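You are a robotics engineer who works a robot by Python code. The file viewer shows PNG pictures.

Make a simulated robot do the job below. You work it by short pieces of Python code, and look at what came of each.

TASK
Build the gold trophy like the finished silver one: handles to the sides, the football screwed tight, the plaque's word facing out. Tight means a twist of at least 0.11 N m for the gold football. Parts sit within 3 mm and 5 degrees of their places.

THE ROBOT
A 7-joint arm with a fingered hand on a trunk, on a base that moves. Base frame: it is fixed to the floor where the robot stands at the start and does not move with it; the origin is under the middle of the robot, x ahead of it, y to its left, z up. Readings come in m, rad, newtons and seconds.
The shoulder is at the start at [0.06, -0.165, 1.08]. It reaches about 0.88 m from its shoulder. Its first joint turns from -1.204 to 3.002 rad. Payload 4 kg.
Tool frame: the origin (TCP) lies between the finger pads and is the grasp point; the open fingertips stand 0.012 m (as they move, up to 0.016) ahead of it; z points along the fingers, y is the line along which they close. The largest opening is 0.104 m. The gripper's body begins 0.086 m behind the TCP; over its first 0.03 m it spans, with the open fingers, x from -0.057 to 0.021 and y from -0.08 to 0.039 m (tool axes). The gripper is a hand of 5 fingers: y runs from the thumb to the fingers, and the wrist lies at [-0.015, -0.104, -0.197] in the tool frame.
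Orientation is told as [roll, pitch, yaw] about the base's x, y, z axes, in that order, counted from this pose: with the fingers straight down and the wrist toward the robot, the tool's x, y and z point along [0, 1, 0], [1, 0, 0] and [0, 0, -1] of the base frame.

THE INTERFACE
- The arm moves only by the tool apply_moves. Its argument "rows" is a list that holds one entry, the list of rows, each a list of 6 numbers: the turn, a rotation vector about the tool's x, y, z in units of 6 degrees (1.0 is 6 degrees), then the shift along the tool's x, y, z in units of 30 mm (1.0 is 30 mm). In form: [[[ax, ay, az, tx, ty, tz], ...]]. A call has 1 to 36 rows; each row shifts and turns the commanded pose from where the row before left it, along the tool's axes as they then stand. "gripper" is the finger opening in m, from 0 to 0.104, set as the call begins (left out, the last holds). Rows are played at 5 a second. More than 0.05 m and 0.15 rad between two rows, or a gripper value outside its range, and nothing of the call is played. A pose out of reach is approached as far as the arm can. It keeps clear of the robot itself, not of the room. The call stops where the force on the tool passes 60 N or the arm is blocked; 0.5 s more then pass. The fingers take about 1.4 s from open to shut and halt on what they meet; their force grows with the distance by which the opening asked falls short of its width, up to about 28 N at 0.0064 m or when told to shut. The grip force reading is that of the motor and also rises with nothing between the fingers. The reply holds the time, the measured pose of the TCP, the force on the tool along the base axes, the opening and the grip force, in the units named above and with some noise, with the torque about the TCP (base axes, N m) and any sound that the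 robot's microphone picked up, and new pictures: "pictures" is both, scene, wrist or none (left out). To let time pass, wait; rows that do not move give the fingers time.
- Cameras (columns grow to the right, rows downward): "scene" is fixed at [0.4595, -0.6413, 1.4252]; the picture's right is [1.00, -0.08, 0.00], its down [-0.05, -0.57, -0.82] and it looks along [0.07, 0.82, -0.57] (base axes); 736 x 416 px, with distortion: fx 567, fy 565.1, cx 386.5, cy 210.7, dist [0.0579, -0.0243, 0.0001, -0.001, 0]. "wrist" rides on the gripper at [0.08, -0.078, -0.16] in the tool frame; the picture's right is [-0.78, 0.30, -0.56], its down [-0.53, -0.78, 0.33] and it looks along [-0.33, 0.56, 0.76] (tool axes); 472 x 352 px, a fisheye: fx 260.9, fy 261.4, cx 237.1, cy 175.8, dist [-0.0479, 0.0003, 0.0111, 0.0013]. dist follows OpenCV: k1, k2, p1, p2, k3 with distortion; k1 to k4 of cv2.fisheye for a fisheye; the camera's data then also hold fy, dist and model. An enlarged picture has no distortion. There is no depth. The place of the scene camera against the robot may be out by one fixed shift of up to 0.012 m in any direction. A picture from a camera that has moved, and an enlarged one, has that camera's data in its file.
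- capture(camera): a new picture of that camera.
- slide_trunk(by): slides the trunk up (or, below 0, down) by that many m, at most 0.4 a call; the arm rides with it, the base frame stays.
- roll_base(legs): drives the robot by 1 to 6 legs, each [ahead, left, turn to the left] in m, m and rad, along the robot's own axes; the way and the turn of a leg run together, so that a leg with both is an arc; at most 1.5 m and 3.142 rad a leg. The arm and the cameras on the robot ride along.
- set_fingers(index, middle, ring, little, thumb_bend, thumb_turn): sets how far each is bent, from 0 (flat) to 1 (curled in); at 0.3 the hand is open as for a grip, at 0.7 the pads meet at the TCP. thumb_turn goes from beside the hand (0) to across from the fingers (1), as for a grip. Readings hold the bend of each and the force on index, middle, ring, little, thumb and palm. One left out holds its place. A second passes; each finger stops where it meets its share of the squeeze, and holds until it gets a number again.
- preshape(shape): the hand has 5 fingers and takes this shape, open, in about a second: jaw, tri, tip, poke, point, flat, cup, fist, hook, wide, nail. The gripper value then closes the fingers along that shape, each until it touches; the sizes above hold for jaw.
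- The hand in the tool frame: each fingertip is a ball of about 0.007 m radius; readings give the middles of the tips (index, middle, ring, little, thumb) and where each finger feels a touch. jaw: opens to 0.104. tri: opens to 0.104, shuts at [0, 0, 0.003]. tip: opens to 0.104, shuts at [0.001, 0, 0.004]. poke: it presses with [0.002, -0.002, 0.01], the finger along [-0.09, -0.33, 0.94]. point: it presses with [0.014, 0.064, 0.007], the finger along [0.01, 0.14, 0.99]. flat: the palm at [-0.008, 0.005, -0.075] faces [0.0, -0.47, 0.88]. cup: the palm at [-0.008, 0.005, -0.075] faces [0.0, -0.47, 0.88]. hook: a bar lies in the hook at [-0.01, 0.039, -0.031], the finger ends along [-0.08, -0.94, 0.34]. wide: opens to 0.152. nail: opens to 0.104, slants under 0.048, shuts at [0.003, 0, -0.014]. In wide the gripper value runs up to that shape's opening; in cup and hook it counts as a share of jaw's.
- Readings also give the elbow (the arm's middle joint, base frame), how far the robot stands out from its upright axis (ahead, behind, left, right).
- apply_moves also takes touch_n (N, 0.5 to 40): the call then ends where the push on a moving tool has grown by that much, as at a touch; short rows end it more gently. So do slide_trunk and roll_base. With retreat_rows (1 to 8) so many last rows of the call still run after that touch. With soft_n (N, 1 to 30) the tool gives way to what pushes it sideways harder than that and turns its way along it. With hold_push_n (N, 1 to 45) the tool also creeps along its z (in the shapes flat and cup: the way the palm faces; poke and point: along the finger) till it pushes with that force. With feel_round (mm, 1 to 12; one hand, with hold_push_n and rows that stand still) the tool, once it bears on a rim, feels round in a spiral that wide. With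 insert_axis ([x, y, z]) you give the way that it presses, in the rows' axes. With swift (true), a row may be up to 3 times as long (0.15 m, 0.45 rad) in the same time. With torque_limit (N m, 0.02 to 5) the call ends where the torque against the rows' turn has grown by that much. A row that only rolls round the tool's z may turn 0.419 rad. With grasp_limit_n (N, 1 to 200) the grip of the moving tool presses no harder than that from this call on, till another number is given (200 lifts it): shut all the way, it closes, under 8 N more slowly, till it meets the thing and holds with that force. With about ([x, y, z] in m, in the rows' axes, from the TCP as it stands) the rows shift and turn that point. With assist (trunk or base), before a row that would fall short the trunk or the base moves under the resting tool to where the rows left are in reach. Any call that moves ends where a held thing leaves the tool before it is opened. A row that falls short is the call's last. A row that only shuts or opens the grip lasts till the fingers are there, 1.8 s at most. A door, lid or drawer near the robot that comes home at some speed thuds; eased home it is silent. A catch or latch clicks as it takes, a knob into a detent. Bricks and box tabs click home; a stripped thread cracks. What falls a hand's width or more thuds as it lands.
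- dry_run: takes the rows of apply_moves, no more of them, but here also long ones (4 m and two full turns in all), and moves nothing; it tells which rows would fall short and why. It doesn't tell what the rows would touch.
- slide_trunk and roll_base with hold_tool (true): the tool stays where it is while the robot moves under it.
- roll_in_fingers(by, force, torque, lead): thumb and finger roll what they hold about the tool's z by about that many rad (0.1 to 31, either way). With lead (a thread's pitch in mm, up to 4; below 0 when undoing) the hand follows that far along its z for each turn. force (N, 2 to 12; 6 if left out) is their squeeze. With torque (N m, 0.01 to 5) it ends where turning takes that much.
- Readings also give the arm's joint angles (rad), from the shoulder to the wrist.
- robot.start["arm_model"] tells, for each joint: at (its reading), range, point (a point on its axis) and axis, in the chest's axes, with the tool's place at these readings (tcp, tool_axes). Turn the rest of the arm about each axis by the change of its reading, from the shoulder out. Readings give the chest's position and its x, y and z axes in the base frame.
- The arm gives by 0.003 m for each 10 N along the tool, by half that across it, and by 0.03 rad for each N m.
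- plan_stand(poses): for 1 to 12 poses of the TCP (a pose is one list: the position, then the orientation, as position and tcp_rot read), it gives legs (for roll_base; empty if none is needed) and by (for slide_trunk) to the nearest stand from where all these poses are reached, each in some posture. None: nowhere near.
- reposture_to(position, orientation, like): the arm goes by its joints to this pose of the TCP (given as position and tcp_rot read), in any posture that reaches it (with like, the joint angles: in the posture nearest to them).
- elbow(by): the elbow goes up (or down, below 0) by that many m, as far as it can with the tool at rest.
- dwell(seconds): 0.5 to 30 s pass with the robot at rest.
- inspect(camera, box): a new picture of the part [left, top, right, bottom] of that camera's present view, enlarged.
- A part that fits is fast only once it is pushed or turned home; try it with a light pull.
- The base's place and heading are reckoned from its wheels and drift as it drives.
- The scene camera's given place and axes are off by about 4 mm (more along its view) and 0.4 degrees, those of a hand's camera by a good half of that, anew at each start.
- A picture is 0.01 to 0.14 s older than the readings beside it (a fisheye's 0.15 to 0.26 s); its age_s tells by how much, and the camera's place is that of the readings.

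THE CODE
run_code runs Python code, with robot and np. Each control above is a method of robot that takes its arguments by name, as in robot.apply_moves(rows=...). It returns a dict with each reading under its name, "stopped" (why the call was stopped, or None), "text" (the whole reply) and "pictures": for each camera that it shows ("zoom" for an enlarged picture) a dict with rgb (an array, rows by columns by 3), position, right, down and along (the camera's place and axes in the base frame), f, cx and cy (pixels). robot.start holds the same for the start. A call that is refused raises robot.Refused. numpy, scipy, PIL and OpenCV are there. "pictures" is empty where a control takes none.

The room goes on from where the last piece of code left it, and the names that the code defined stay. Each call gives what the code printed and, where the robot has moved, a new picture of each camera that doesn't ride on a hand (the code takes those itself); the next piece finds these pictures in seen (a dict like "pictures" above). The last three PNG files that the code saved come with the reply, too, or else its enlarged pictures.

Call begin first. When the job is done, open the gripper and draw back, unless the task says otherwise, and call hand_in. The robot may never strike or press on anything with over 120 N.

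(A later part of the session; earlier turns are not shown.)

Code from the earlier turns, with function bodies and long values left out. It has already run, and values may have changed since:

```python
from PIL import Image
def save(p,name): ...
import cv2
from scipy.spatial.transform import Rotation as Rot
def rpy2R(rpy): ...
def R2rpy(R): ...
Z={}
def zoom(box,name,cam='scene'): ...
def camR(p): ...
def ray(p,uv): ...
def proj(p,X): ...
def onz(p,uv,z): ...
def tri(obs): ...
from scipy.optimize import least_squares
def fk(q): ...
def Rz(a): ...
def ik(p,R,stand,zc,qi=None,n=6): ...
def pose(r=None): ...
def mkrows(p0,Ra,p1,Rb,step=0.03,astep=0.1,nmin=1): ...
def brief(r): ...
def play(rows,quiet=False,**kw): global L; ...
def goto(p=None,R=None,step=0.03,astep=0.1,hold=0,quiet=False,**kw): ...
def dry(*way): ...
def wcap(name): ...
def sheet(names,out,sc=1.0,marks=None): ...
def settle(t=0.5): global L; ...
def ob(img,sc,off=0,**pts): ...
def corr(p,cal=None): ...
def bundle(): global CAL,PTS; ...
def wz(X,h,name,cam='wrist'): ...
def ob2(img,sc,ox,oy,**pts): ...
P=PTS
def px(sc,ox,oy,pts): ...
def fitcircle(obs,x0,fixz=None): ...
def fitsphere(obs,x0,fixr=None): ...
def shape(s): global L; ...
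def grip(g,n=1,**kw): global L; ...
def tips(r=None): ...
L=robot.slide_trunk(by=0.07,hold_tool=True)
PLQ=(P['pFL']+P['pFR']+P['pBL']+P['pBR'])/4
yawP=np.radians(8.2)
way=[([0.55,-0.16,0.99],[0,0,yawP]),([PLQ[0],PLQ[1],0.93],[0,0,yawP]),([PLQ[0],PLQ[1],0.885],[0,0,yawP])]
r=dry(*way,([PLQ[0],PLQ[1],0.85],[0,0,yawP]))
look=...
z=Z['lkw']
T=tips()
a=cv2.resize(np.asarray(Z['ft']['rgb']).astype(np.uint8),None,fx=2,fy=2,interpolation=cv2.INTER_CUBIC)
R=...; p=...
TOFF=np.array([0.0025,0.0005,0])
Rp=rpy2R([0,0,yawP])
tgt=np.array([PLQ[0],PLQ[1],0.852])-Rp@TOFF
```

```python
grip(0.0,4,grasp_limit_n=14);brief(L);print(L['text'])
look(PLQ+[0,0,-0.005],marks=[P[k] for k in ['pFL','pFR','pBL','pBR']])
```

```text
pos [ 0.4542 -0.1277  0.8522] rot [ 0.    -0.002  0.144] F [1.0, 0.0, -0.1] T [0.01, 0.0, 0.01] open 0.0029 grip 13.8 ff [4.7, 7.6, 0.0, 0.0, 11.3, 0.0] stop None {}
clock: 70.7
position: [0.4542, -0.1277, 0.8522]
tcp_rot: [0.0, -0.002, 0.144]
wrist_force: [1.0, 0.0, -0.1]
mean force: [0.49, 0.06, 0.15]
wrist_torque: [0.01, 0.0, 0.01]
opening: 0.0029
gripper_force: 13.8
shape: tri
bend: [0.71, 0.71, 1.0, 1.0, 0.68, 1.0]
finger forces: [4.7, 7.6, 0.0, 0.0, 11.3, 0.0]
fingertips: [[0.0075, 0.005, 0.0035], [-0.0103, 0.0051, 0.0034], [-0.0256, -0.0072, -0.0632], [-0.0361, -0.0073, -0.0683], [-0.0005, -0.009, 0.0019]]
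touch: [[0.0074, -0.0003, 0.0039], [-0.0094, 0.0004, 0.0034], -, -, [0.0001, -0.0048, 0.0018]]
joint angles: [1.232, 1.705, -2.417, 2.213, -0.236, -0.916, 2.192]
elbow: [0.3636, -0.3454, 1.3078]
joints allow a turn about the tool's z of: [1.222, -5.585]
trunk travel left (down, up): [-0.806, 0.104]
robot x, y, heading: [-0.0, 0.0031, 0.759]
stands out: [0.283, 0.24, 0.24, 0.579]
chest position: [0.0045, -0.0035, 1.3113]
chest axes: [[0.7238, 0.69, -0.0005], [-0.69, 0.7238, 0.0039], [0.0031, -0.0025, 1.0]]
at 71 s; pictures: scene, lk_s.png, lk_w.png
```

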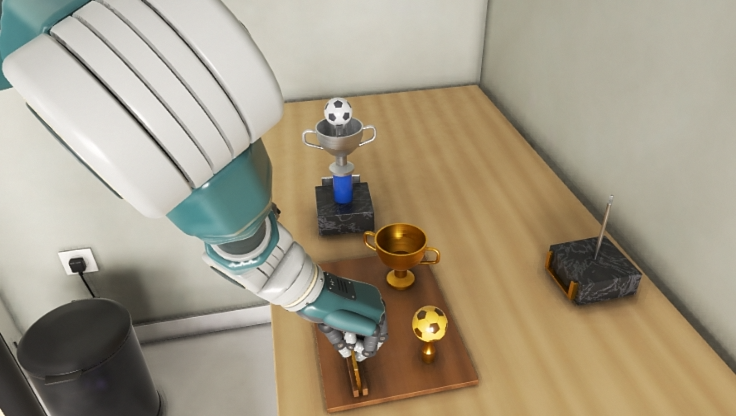

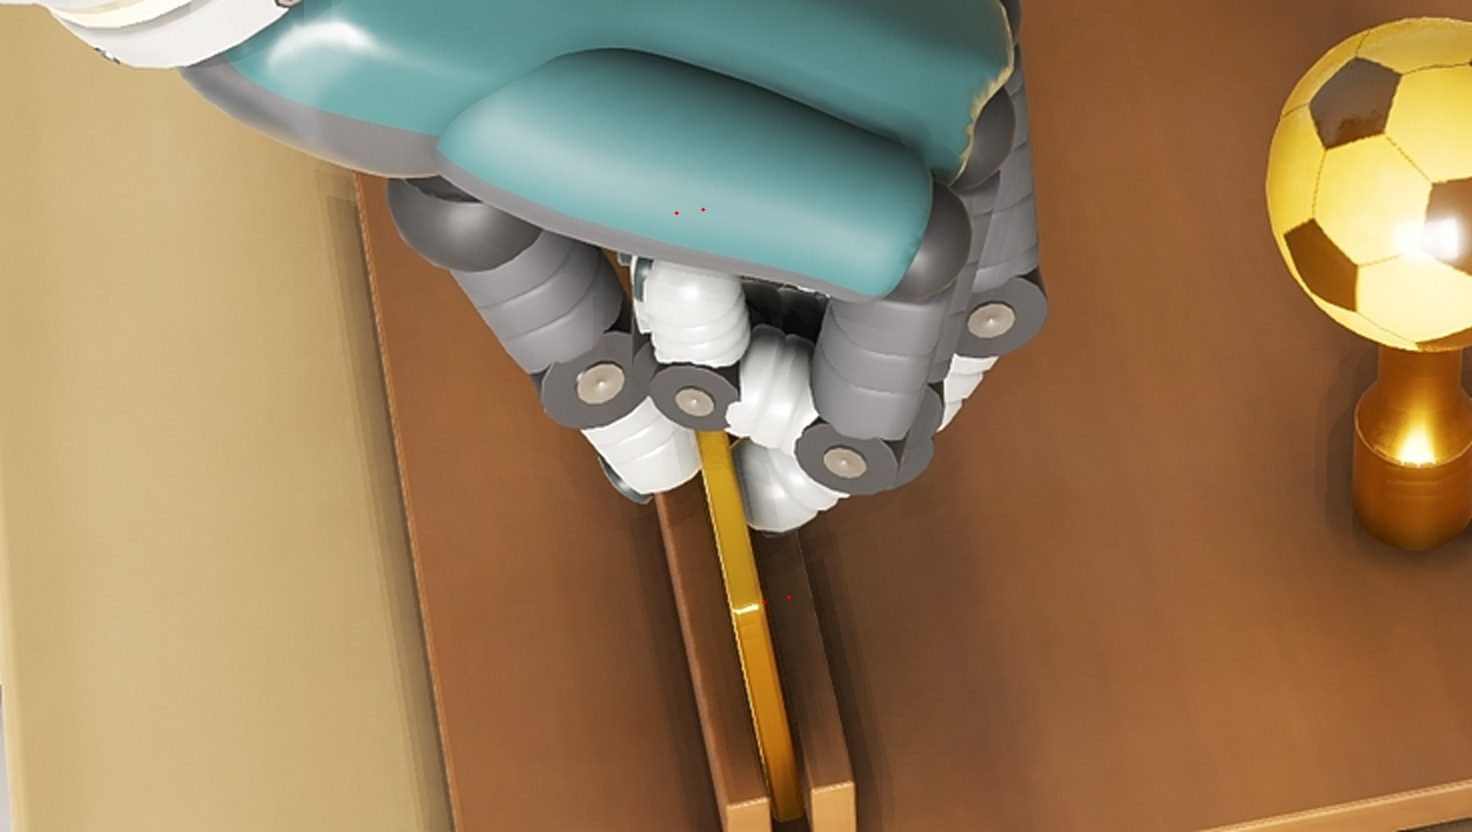

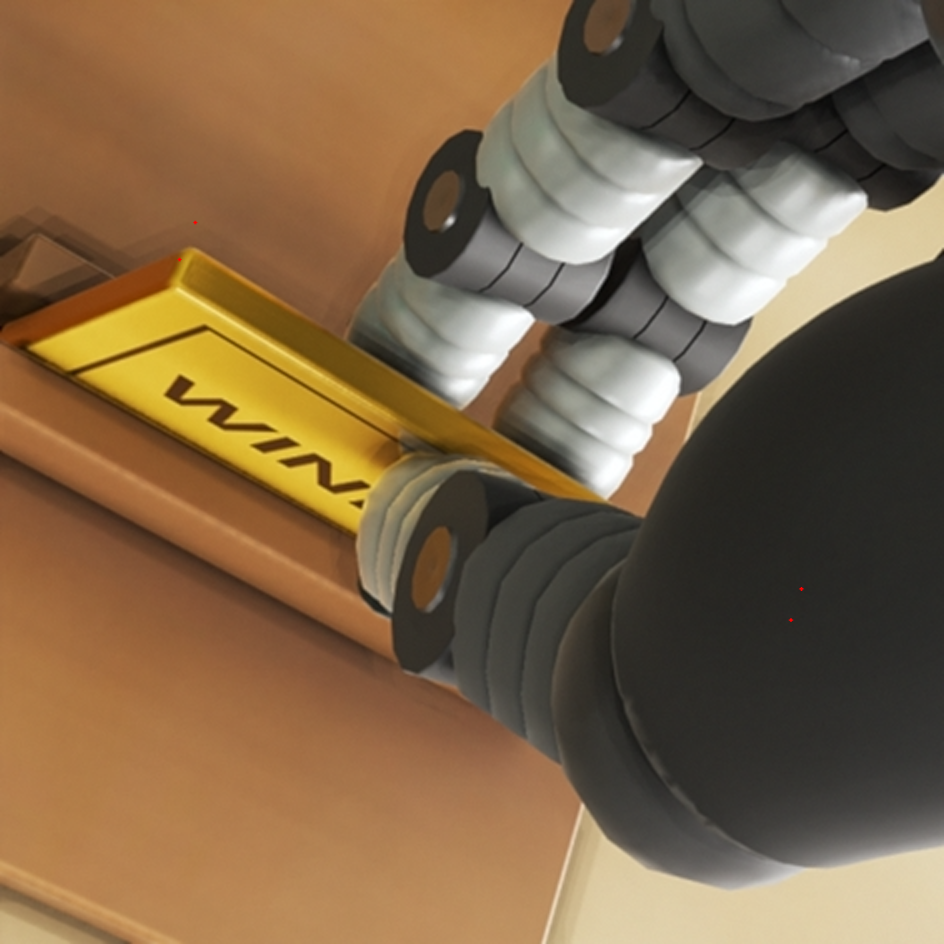

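```python
def rel(d=(0,0,0),rv=(0,0,0),step=0.01,astep=0.05,hold=0,quiet=False,**kw):
    p0,Ra=pose()
    return play(mkrows(p0,Ra,p0+np.array(d,float),Rot.from_rotvec(rv).as_matrix()@Ra,step,astep)+[[0.]*6]*hold,quiet,**kw)
rel(Rp@[0,0.0035,0],step=0.002,hold=2)
rel([0,0,0.03],step=0.005,hold=3);print(L['fingertips'],L['touch'],L.get('mean force'))
look(PLQ+[0,0,0.015])
```

```text
pos [ 0.4572 -0.1276  0.8527] rot [ 0.    -0.001  0.142] F [0.5, 0.1, 0.6] T [-0.01, 0.0, 0.02] open 0.0029 grip 14.1 ff [4.5, 7.1, 0.0, 0.1, 11.6, 0.1] stop None {}
pos [ 0.4565 -0.1284  0.8842] rot [ 0.    -0.001  0.142] F [-0.5, -0.1, -1.0] T [-0.03, -0.01, 0.04] open 0.0022 grip 14.7 ff [5.2, 6.6, 0.0, 0.0, 12.0, 0.1] stop None {}
[[0.0095, 0.0062, 0.0036], [-0.0103, 0.0051, 0.0034], [-0.0254, -0.0032, -0.0658], [-0.0361, -0.0054, -0.0703], [-0.0008, -0.0091, 0.0016]] [[0.0087, 0.0011, 0.0033], [-0.0098, 0.0, 0.0037], None, None, [-0.0006, -0.0037, 0.0027]] [-0.19, -0.05, 0.21]
at 74 s; pictures: scene, lk_s.png, lk_w.png
```

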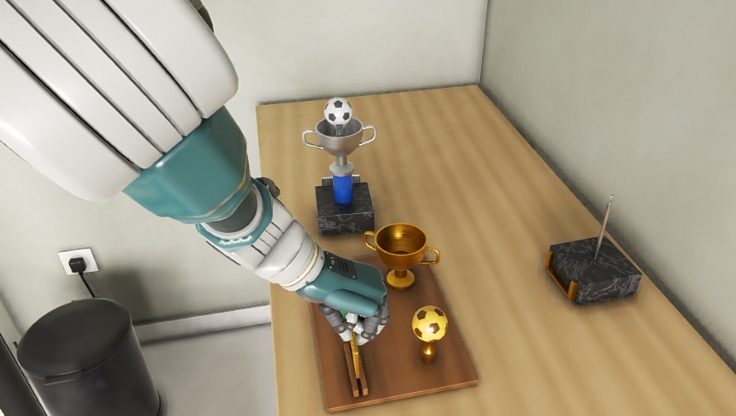

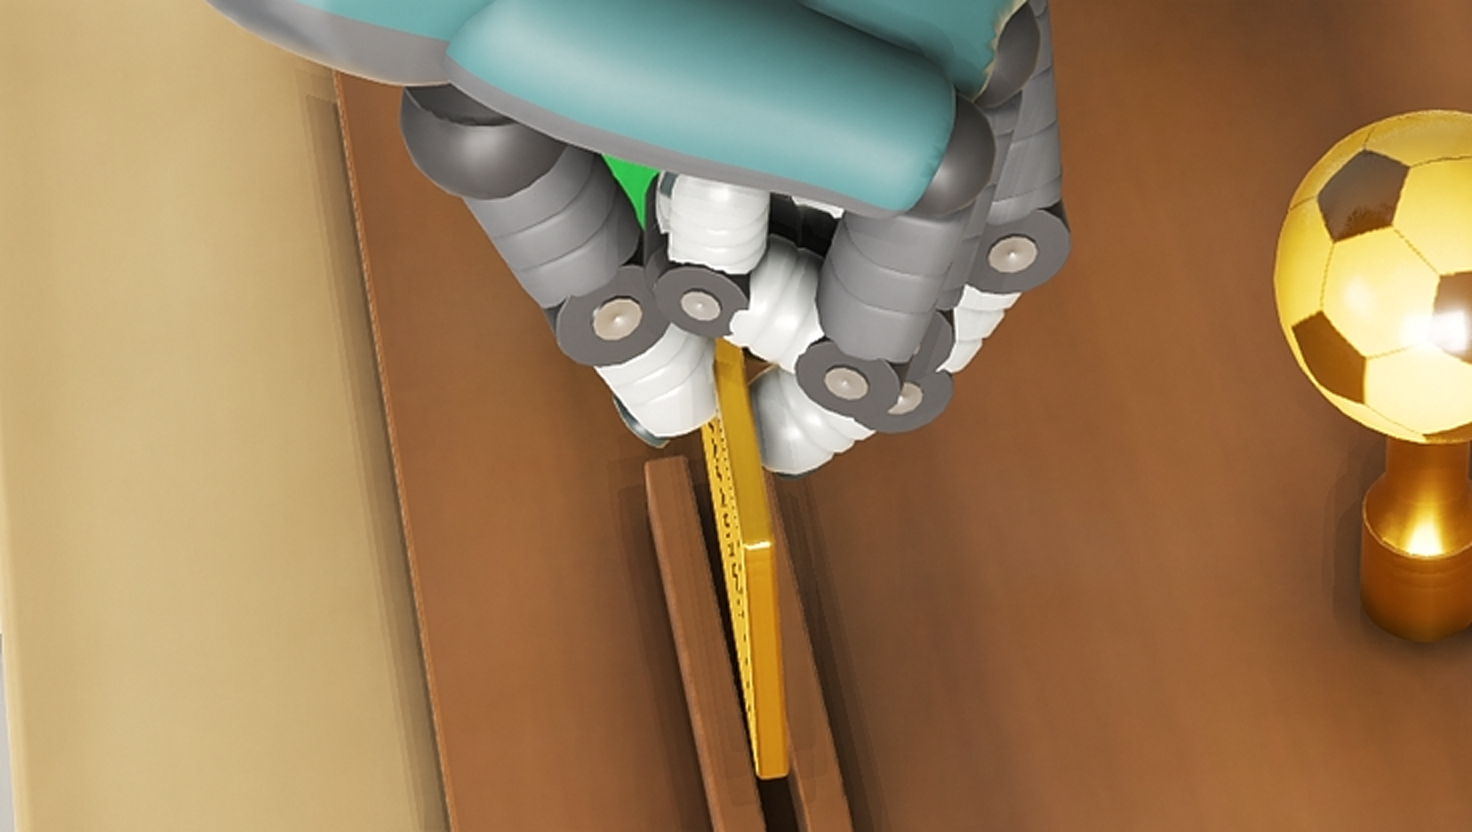

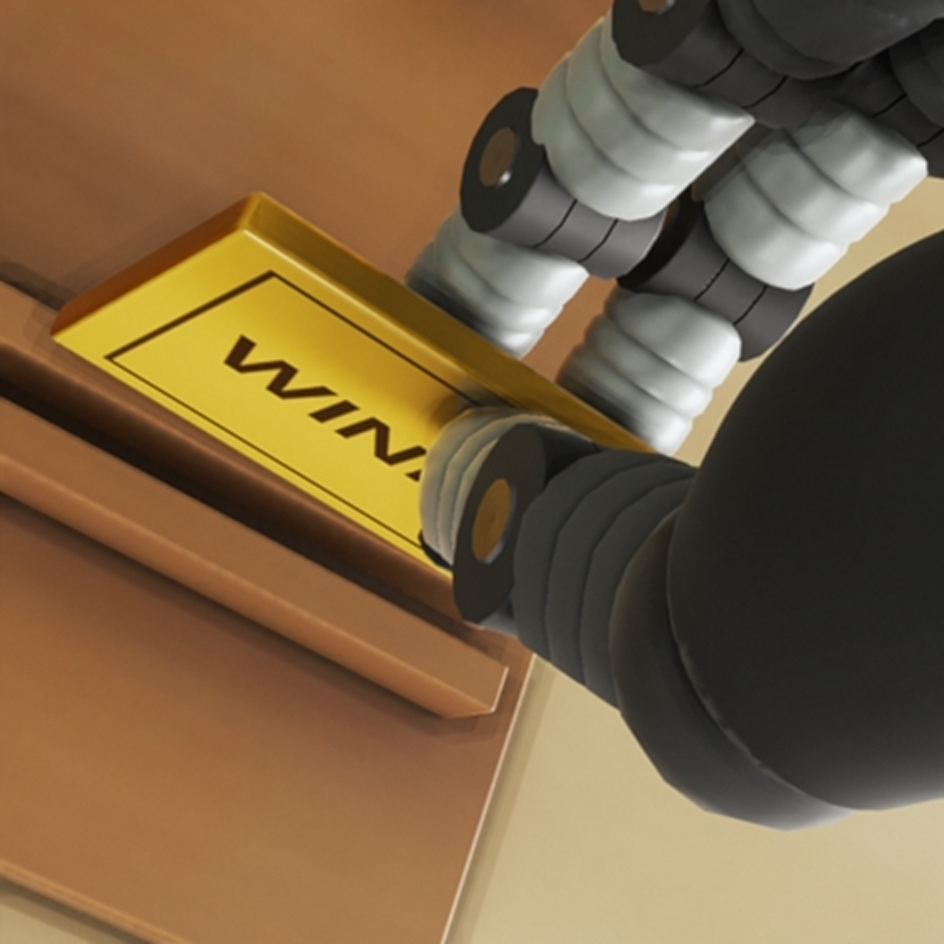

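```python
yawB=np.radians(10.85);Rb=rpy2R([0,0,yawB])
nB=np.array([np.cos(yawB),np.sin(yawB),0]);tB=np.array([-np.sin(yawB),np.cos(yawB),0])
BC=np.array([0.8327,0.0326,0.8437])
for k in ['hL','hR','lipL','lipR','inL','inR','hLb','hRb','C','D']:print(k,((P[k]-BC)@nB*1000).round(1),((P[k]-BC)@tB*1000).round(1),((P[k]-BC)[2]*1000).round(1))
hov=BC-0.065*nB-0.002*tB;hov[2]=0.905
way=[([0.46,-0.13,0.98],Rp),([hov[0]-0.03,hov[1],0.98],Rb),(hov-[0.03,0,0],Rb),(hov,Rb)]
r=dry(*way)
if 'would fall short' not in r['text']:
    for w in way:
        goto(*w,quiet=True,step=0.02)
        if L['stopped']:break
    settle();brief(L);print(L['joint angles'],L['elbow'],L['chest position'])
    look(pose()[0]+[0.005,0,-0.04],hs=45,hw=62,marks=[P[k] for k in ['hL','hR','lipL','lipR','inL','inR','hLb','hRb','C','D','A','B']])
```

```text
hL -58.3 39.6 -3.6
hR -58.4 -39.8 -3.1
lipL -58.3 31.9 -2.8
lipR -58.5 -32.1 -3.4
inL -50.7 36.6 -3.3
inR -51.0 -36.7 -2.5
hLb -58.1 39.8 -36.1
hRb -57.9 -39.8 -35.9
C -49.0 -49.2 -0.2
D -49.2 49.3 0.2
every row is in reach
fingertips at the last pose, as now bent (base frame): [[0.774, 0.029, 0.9], [0.777, 0.01, 0.899], [0.771, -0.006, 0.969], [0.772, -0.018, 0.974], [0.761, 0.016, 0.901]]
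pos [0.7703 0.0188 0.9044] rot [-0.002 -0.004  0.197] F [0.0, 0.3, -1.0] T [-0.02, -0.01, 0.0] open 0.0022 grip 14.1 ff [5.3, 6.8, 0.0, 0.0, 12.2, 0.1] stop None {}
[0.979, 1.208, -1.367, 1.3, 0.866, -0.728, 1.018] [0.4557, -0.2207, 1.2274] [0.0074, -0.0022, 1.3044]
at 83 s; pictures: scene, lk_s.png, lk_w.png
```

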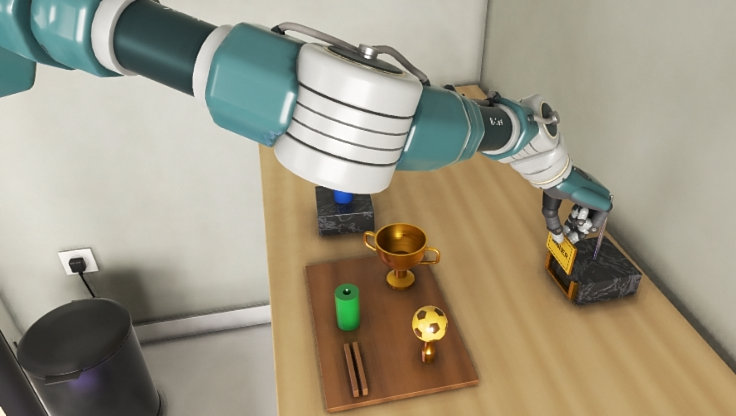

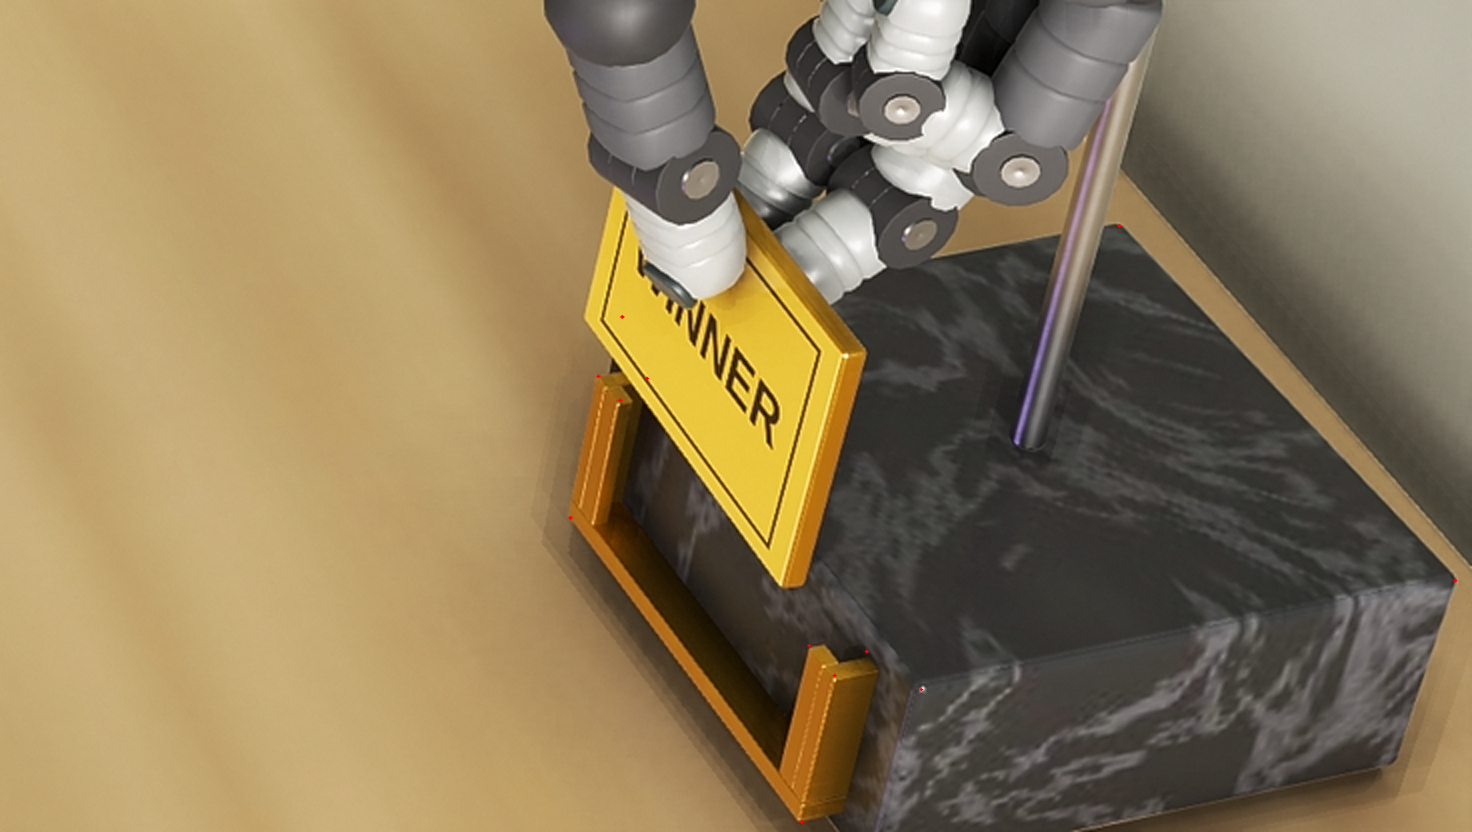

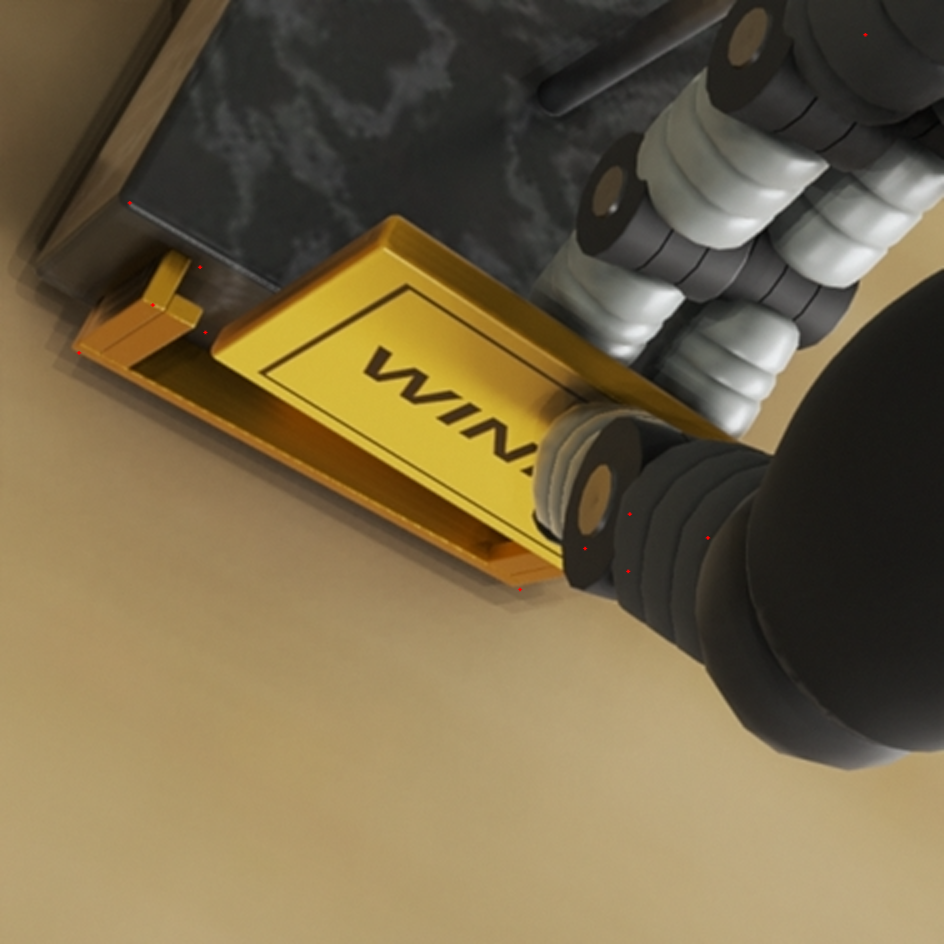

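```python
def B2W(n,t,z): return BC+(n*nB+t*tB+np.array([0,0,z]))/1000
BM={'hL':B2W(-58.3,39.7,-3.2),'hR':B2W(-58.3,-39.7,-3.2),'lipL':B2W(-58.3,32,-3.2),'lipR':B2W(-58.3,-32,-3.2),'inL':B2W(-50.6,36.7,-3.2),'inR':B2W(-50.6,-36.7,-3.2),'hLb':B2W(-58.2,39.8,-36),'hRb':B2W(-58.2,-39.8,-36),'A':P['A'],'B':P['B'],'C':P['C'],'D':P['D'],'tip':P['tip']}
RB=np.array([nB,tB,[0,0,1]]).T
def shifted(p,s):
    q=dict(p);q['position']=p['position']+s;return q
def fitplaque(so,wo,sb,wb,wl=(),sl=()):
    cs,cw=Z['lksc'],Z['lkwc']
    def model(x):
        R=RB@Rot.from_rotvec(x[3:6]/100).as_matrix();o=BC+RB@x[:3]/1000   # o: middle of the bottom edge
        w,h,t=35.75,47.6,1.8;a,b=x[6:8];M={}
        for F,sn in (('F',-t),('B',t)):
            for S,sy in (('L',w),('R',-w)):
                for V,sz in (('b',0.2),('t',h)):M[F+S+V]=o+R@np.array([sn,sy,sz])/1000
        for S,sy in (('L',a),('R',-a)):
            for V,sz in (('b',24-b),('t',24+b)):M['f'+S+V]=o+R@np.array([-2.0,sy,sz])/1000
        return M
    def f(x):
        M=model(x);M.update(BM);out=[]
        for cam,o,ls in ((shifted(cs,x[8:11]/1000),{**so,**sb},sl),(shifted(cw,x[11:14]/1000),{**wo,**wb},wl)):
            for k,uv in o.items():
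                d=(M[k]-cam['position'])@cam['along'];out+=list((proj(cam,M[k])-px(2,0,0,[uv])[0])*d/cam['f']*1000/0.25)
            for k1,k2,uv in ls:
                a,b=proj(cam,[M[k1],M[k2]]);d=(M[k1]-cam['position'])@cam['along'];e=(b-a)/np.linalg.norm(b-a);q=px(2,0,0,[uv])[0]-a
                out.append((e[0]*q[1]-e[1]*q[0])*d/cam['f']*1000/0.25)
        return np.r_[out,x[8:11]/0.5,x[11:14]/1.0,(x[6]-31)/2,(x[7]-19)/2]
    s=least_squares(f,np.r_[-60,0,10,0,0,0,31,19,np.zeros(6)]);x=s.x
    print('bottom mid (n,t,z) mm',x[:3].round(2),'rot about n,t,z deg',np.degrees(x[3:6]/100).round(2),'frame',x[6:8].round(1),'cam shifts',x[8:].round(1),'rms',(s.fun[:-8].std()*0.25).round(2))
    M=model(x)
    for k in ['FLb','BLb','FRb','BRb','FLt','FRt']:print(k,(RB.T@(M[k]-BC)*1000).round(1),end='; ')
    print();return x
x=fitplaque(dict(FLb=(585,318),FRb=(783,586),FRt=(845,356),BRt=(865,350),BRb=(804,584),fLb=(602,320),fRb=(769,547),fRt=(819,351)),
 dict(FLt=(384,249),BLt=(395,213),FLb=(212,356),BLb=(220,327),fLt=(407,286),fLb=(261,373)),
 dict(hL=(599,377),hRb=(802,822),hLb=(570,516),hR=(833,678),lipR=(811,648),B=(1455,580),A=(1119,225)),
 dict(D=(130,202),hL=(145,302),inL=(193,260),lipL=(193,328),hLb=(75,347),hRb=(515,586)),wl=[('FLb','FRb',(562,568)),('BLt','BRt',(735,440))])
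```

```text
bottom mid (n,t,z) mm [-67.34  -2.35  16.63] rot about n,t,z deg [-0.4   1.88 -2.42] frame [30.  19.9] cam shifts [-0.1  0.1  0.2 -0.1 -0.8  0.3] rms 0.28
FLb [-67.6  33.4  16.6]; BLb [-64.   33.3  16.5]; FRb [-70.6 -38.   17.2]; BRb [-67.  -38.1  17. ]; FLt [-66.1  33.7  64. ]; FRt [-69.1 -37.7  64.5];
at 83 s; pictures: none, as the robot has not moved
```

```python
def adjust(pt,d,rv,**kw):
    # turn by rv about world point pt, and shift that point by d
    p0,_=pose();Rr=Rot.from_rotvec(rv).as_matrix()
    return rel(pt+np.array(d)+Rr@(p0-pt)-p0,rv,**kw)
pt=B2W(*x[:3])
adjust(pt,B2W(-53.0,0,4)-pt,-RB@x[3:6]/100,step=0.004,hold=3,touch_n=4)
look(B2W(-45,0,15),hs=40,hw=55)
```

```text
pos [0.7832 0.0235 0.8929] rot [ 0.005 -0.029  0.237] F [-0.2, 0.2, 0.4] T [0.0, 0.0, -0.01] open 0.0025 grip 13.6 ff [4.9, 6.6, 0.0, 0.1, 11.5, 0.0] stop None {}
at 84 s; pictures: scene, lk_s.png, lk_w.png
```

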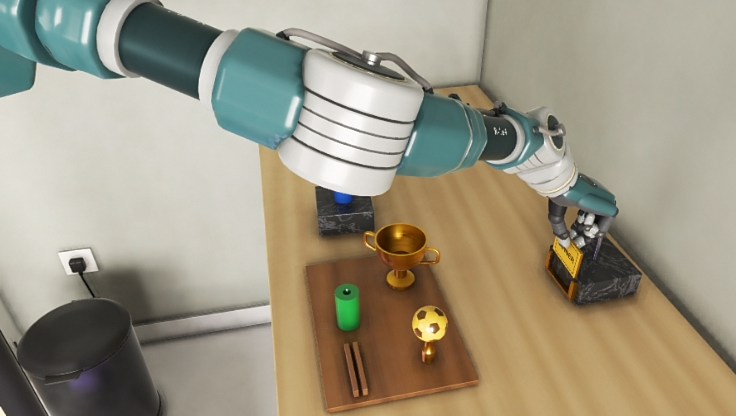

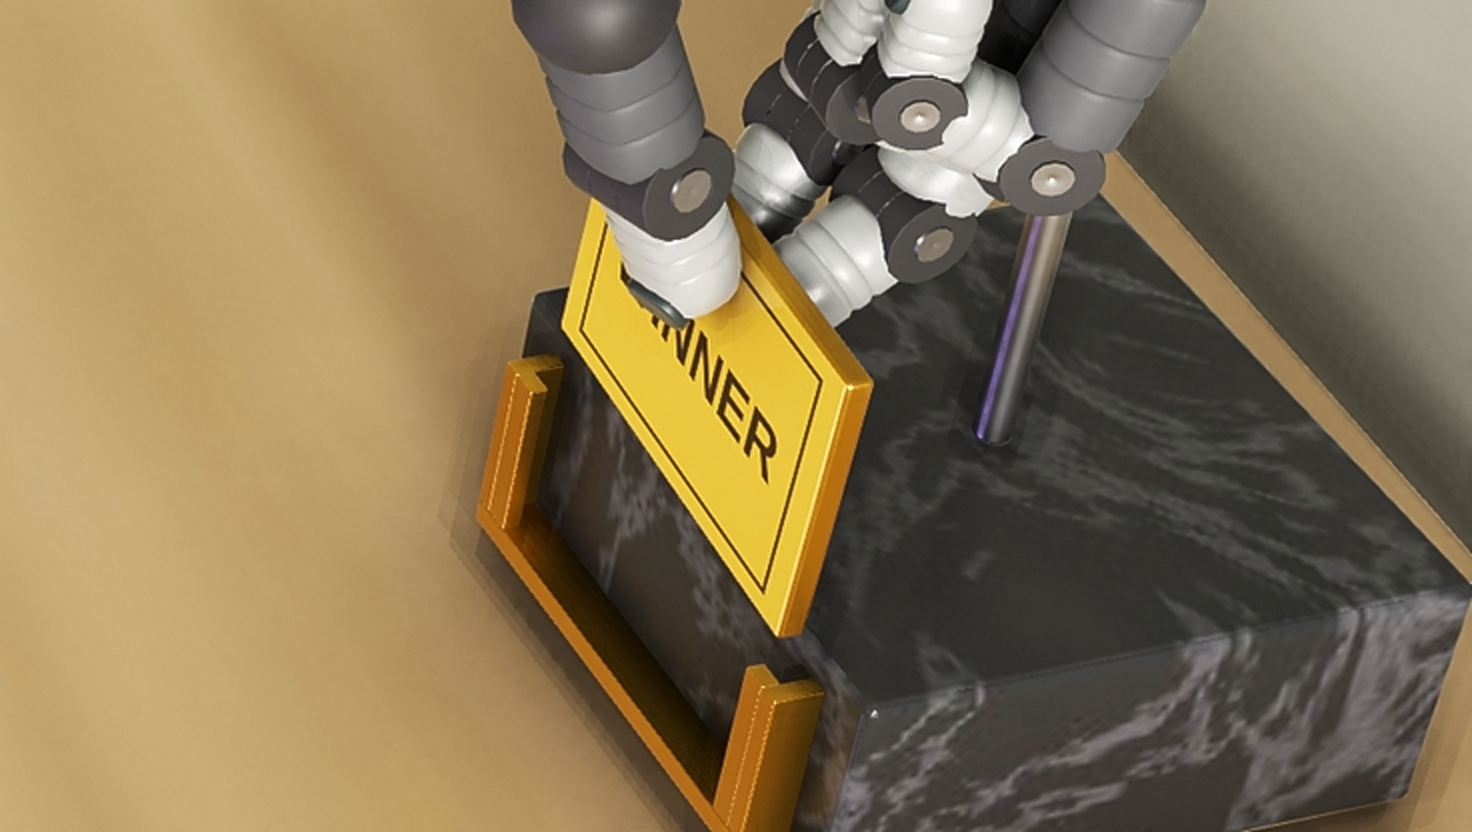

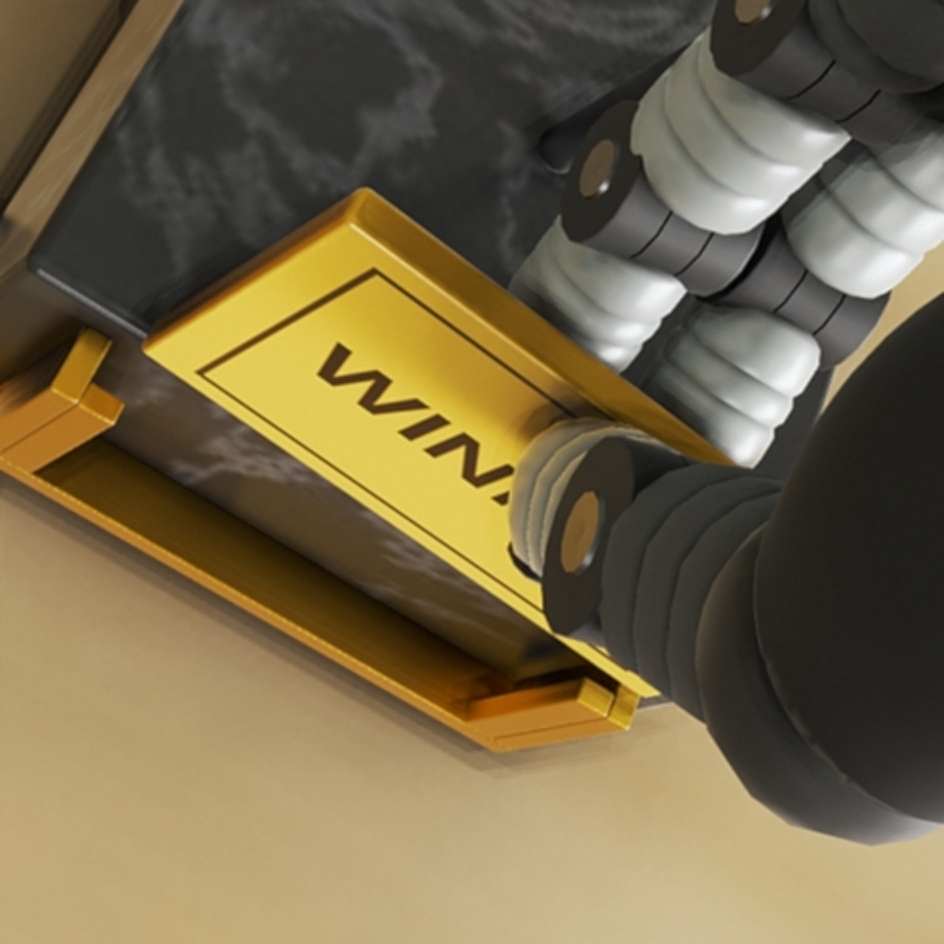

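```python
x=fitplaque(dict(FLb=(562,327),FRb=(779,636),FRt=(849,388),BRt=(873,383),BRb=(802,633),fLb=(581,330),fRb=(764,593),fRt=(822,381)),
 dict(FLt=(351,224),BLt=(364,185),FLb=(142,348),BLb=(153,318),fLt=(374,270),fLb=(199,373),FRb=(640,696)),
 dict(hL=(509,362),hLb=(476,516),hR=(775,699),lipR=(748,668),lipL=(531,391),D=(535,295),C=(874,713)),
 dict(D=(30,268),hL=(50,389),inL=(112,340),lipL=(112,423),hR=(627,728),lipR=(578,700),hRb=(497,751)),wl=[('FLb','FRb',(545,626)),('BLt','BRt',(735,463))])
```

```text
bottom mid (n,t,z) mm [-53.2   -0.18   4.97] rot about n,t,z deg [ 1.13  0.99 -3.03] frame [30.  19.9] cam shifts [ 0.1  0.1  0.2  0.4 -1.4  0.8] rms 0.25
FLb [-53.1  35.6   5.9]; BLb [-49.5  35.4   5.8]; FRb [-56.9 -35.8   4.5]; BRb [-53.3 -36.    4.4]; FLt [-52.3  34.7  53.3]; FRt [-56.1 -36.7  51.9];
at 84 s; pictures: none, as the robot has not moved
```

```python
print(L['fingertips'],L['touch'])
old=Z['lkw']
for i in range(3):
    settle(1.0);print(L['fingertips'][:2],L['fingertips'][4],L['touch'],L['finger forces'],L['position'],L['tcp_rot'],L.get('mean force'))
look(B2W(-45,0,15),hs=40,hw=55)
```

```text
[[0.0075, 0.0058, 0.003], [-0.01, 0.0034, 0.0031], [-0.0254, -0.0032, -0.0658], [-0.0361, -0.0054, -0.0703], [-0.0009, -0.0092, 0.0026]] [[0.008, 0.0012, 0.0034], [-0.0092, -0.0006, 0.0032], None, None, [-0.0001, -0.0036, 0.0027]]
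[[0.0075, 0.0058, 0.003], [-0.01, 0.0034, 0.0031]] [-0.0009, -0.0092, 0.0026] [[0.0079, 0.0009, 0.0029], [-0.0091, 0.0002, 0.0029], None, None, [-0.001, -0.0034, 0.0015]] [5.0, 6.8, 0.0, 0.0, 11.8, 0.0] [0.7832, 0.0234, 0.8929] [0.005, -0.029, 0.236] [0.05, 0.15, -0.04]
[[0.0075, 0.0058, 0.003], [-0.01, 0.0034, 0.0031]] [-0.0009, -0.0092, 0.0026] [[0.0086, 0.0005, 0.0029], [-0.0095, 0.0003, 0.0031], None, None, [-0.0007, -0.0047, 0.0021]] [5.0, 7.1, 0.1, 0.1, 12.1, 0.1] [0.7832, 0.0234, 0.8929] [0.005, -0.029, 0.236] [-0.19, 0.01, -0.43]
[[0.0075, 0.0058, 0.003], [-0.0067, 0.0035, 0.0032]] [0.0001, -0.0094, 0.0024] [[0.0079, 0.001, 0.0038], [-0.0072, -0.0005, 0.0034], None, None, [-0.0017, -0.0035, 0.0025]] [4.2, 8.8, 0.1, 0.0, 12.9, 0.0] [0.7832, 0.0234, 0.8929] [0.005, -0.029, 0.236] [0.2, 0.05, 0.15]
at 87 s; pictures: scene, lk_s.png, lk_w.png
```

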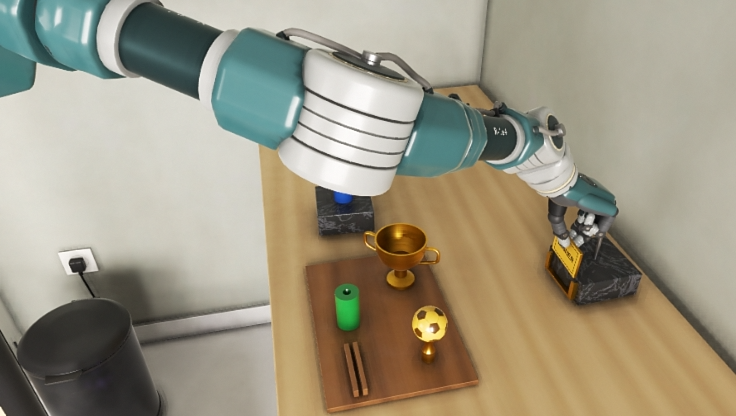

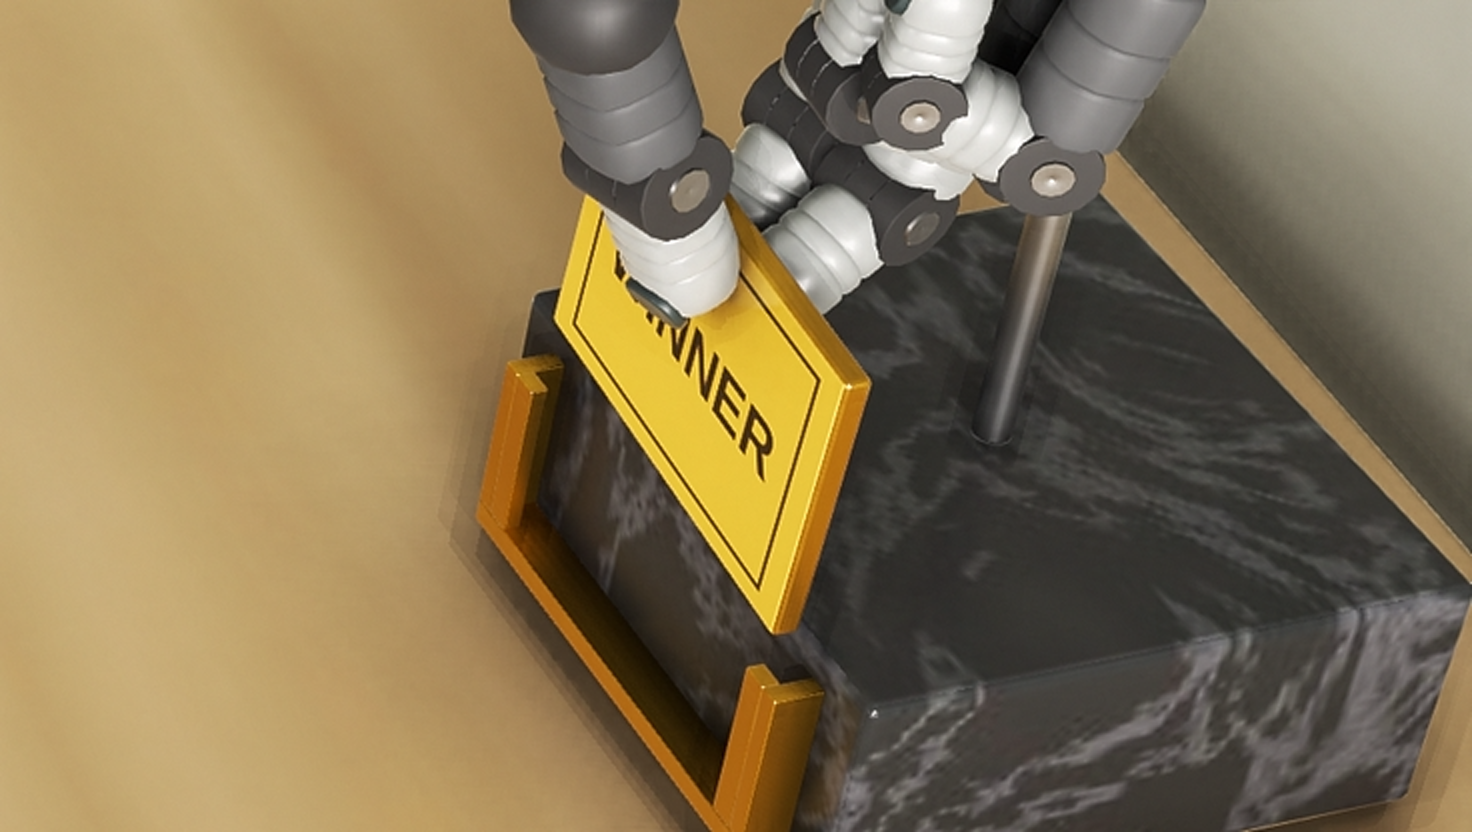

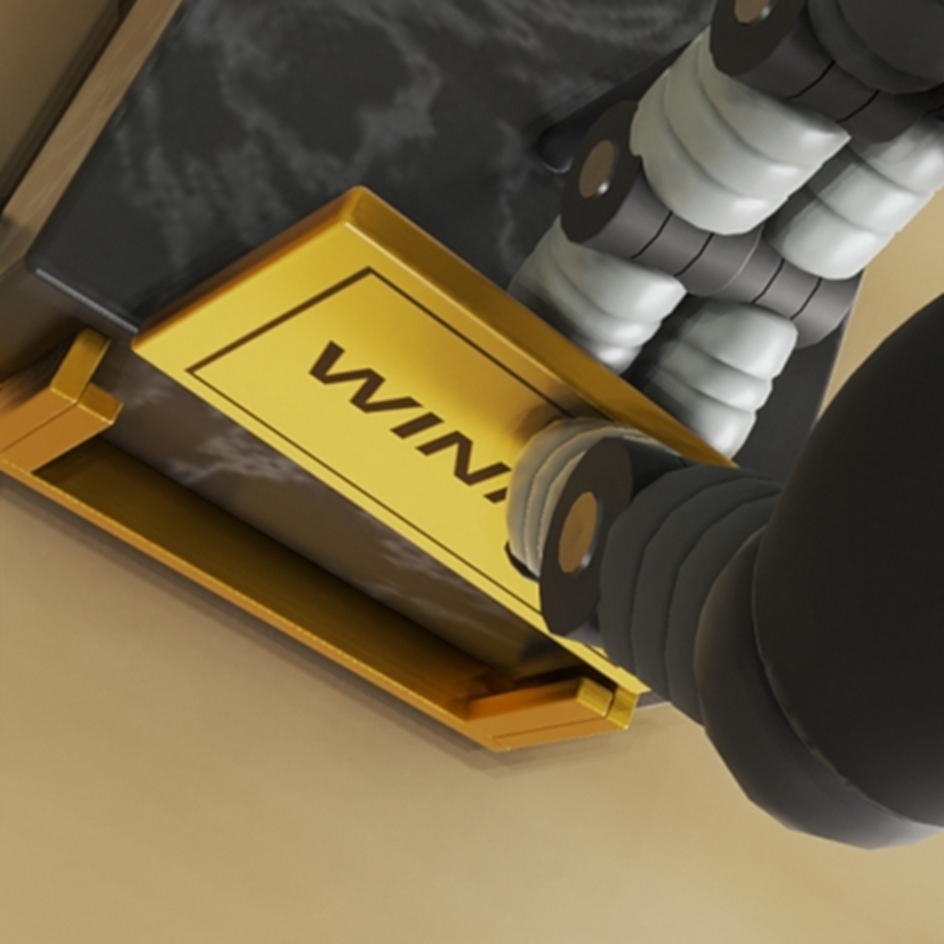

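```python
SB=dict(hL=(509,362),hLb=(476,516),hR=(775,699),lipR=(748,668),lipL=(531,391),D=(535,295),C=(874,713))
x=fitplaque(dict(FLb=(554,320),FRb=(773,634),FRt=(847,388),BRt=(871,383),BRb=(796,631),fLb=(573,323),fRb=(758,591),fRt=(819,380)),
 dict(FLt=(345,222),BLt=(359,184),FLb=(131,346),BLb=(142,316),fLt=(369,268),fLb=(189,371),FRb=(636,695)),
 SB,
 dict(D=(29,268),hL=(49,389),inL=(111,340),lipL=(111,423),hR=(626,728),lipR=(577,700),hRb=(496,751)),wl=[('FLb','FRb',(545,630)),('BLt','BRt',(735,465))])
pt=B2W(*x[:3])
adjust(pt,B2W(-52.9,0,2.0)-pt,-RB@x[3:6]/100,step=0.002,hold=2,touch_n=3);print(L['fingertips'])
look(B2W(-45,0,15),hs=40,hw=55)
```

```text
bottom mid (n,t,z) mm [-53.74   0.82   5.22] rot about n,t,z deg [ 1.8   1.29 -2.62] frame [30.1 20. ] cam shifts [ 0.2  0.1  0.2  0.7 -1.6  0.4] rms 0.25
FLb [-53.9  36.6   6.6]; BLb [-50.3  36.4   6.5]; FRb [-57.2 -34.8   4.4]; BRb [-53.6 -35.    4.3]; FLt [-52.8  35.1  53.9]; FRt [-56.1 -36.3  51.7]; 
pos [0.783  0.0249 0.8902] rot [-0.025 -0.053  0.281] F [-0.2, 0.2, -0.4] T [-0.01, -0.02, -0.01] open 0.0018 grip 14.2 ff [4.2, 8.7, 0.0, 0.0, 12.8, 0.1] stop None {}
[[0.0093, 0.0057, 0.003], [-0.0067, 0.0035, 0.0032], [-0.0254, -0.0032, -0.0658], [-0.0361, -0.0054, -0.0703], [0.0001, -0.0094, 0.0024]]
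at 88 s; pictures: scene, lk_s.png, lk_w.png
```

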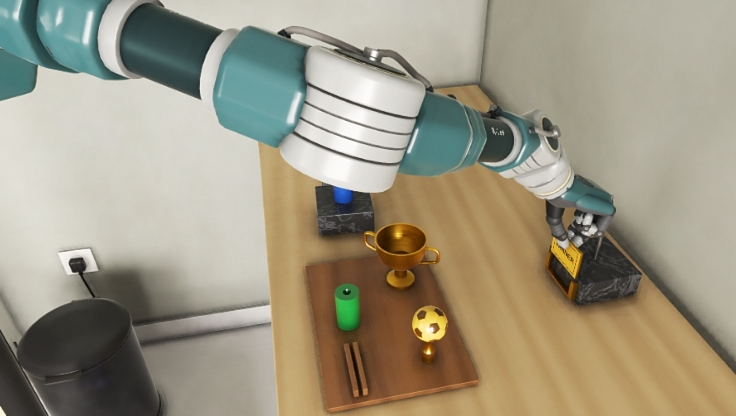

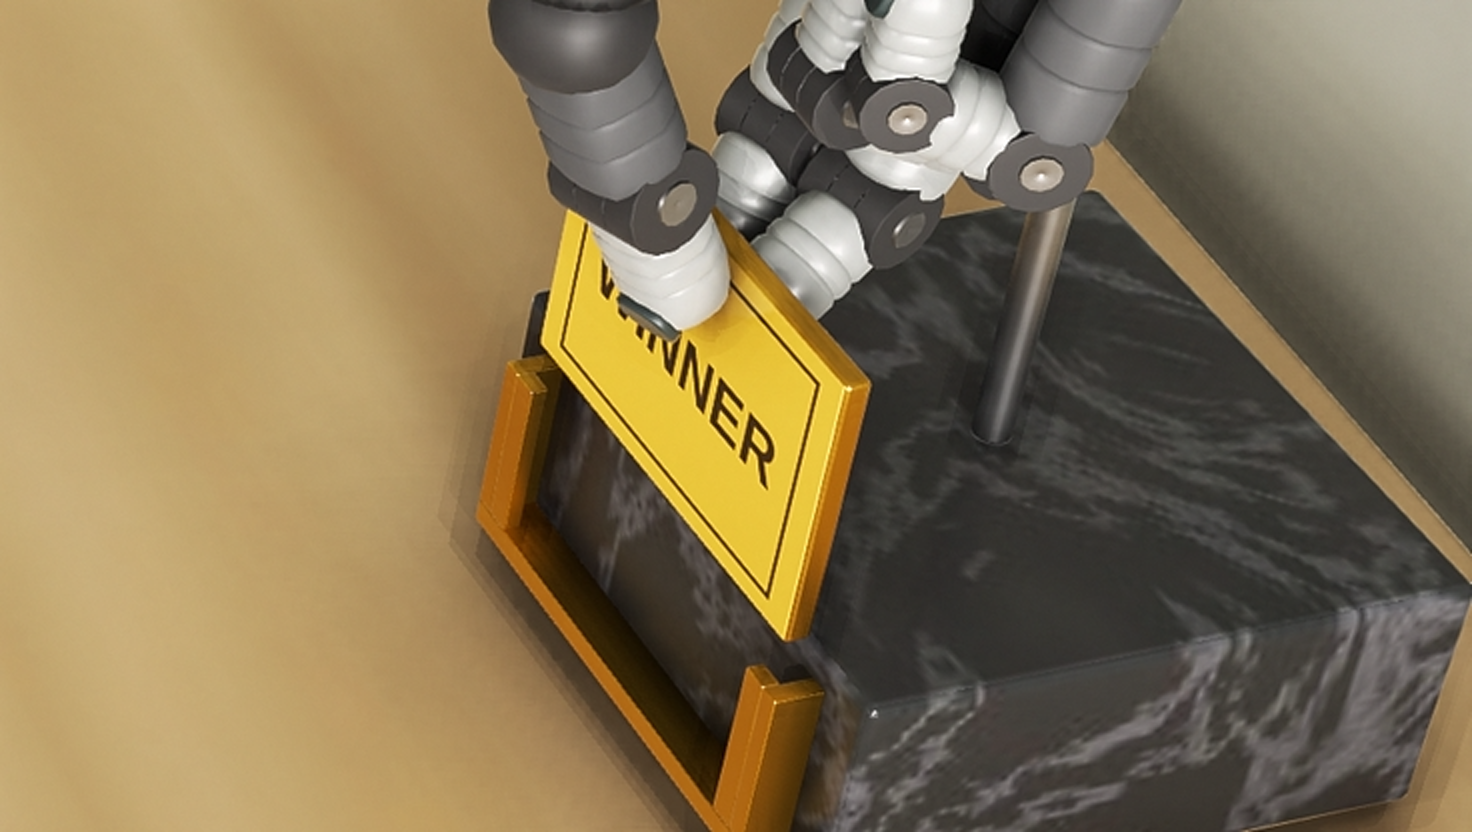

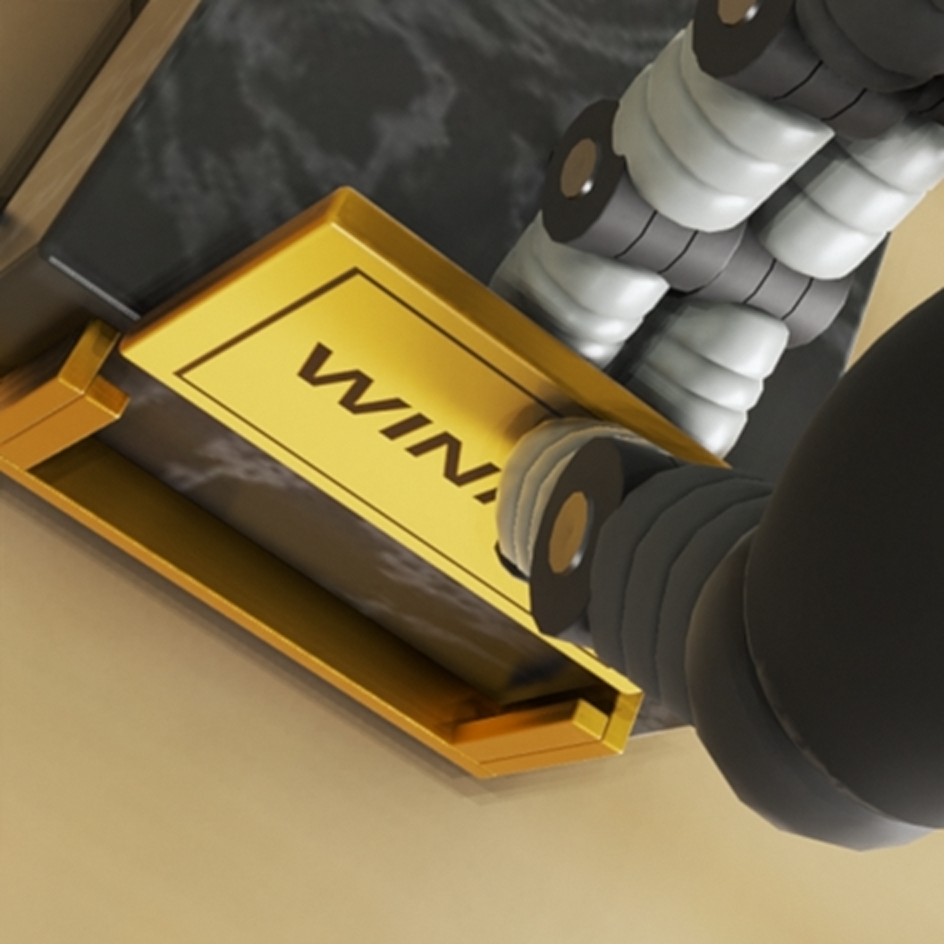

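```python
x=fitplaque(dict(FLb=(541,343),FRb=(785,641),FRt=(848,390),BRt=(871,384),BRb=(808,636),fLb=(560,345),fRb=(769,598),fRt=(819,383)),
 dict(FLt=(332,222),BLt=(346,184),FLb=(120,350),BLb=(130,320),fLt=(356,269),fLb=(177,374),FRb=(627,694)),
 SB,
 dict(D=(42,254),hL=(58,378),inL=(121,331),lipL=(118,416),hR=(621,754),lipR=(571,721),hRb=(481,778)),wl=[('FLb','FRb',(535,632)),('BLt','BRt',(724,464))])
```

```text
bottom mid (n,t,z) mm [-52.75   1.45   1.75] rot about n,t,z deg [-0.04  0.26  0.27] frame [30.1 20. ] cam shifts [0.2 0.1 0.2 0.8 0.  0.3] rms 0.26
FLb [-54.7  37.2   1.9]; BLb [-51.1  37.2   1.9]; FRb [-54.4 -34.3   2. ]; BRb [-50.8 -34.3   2. ]; FLt [-54.5  37.2  49.3]; FRt [-54.2 -34.3  49.4];
at 88 s; pictures: none, as the robot has not moved
```

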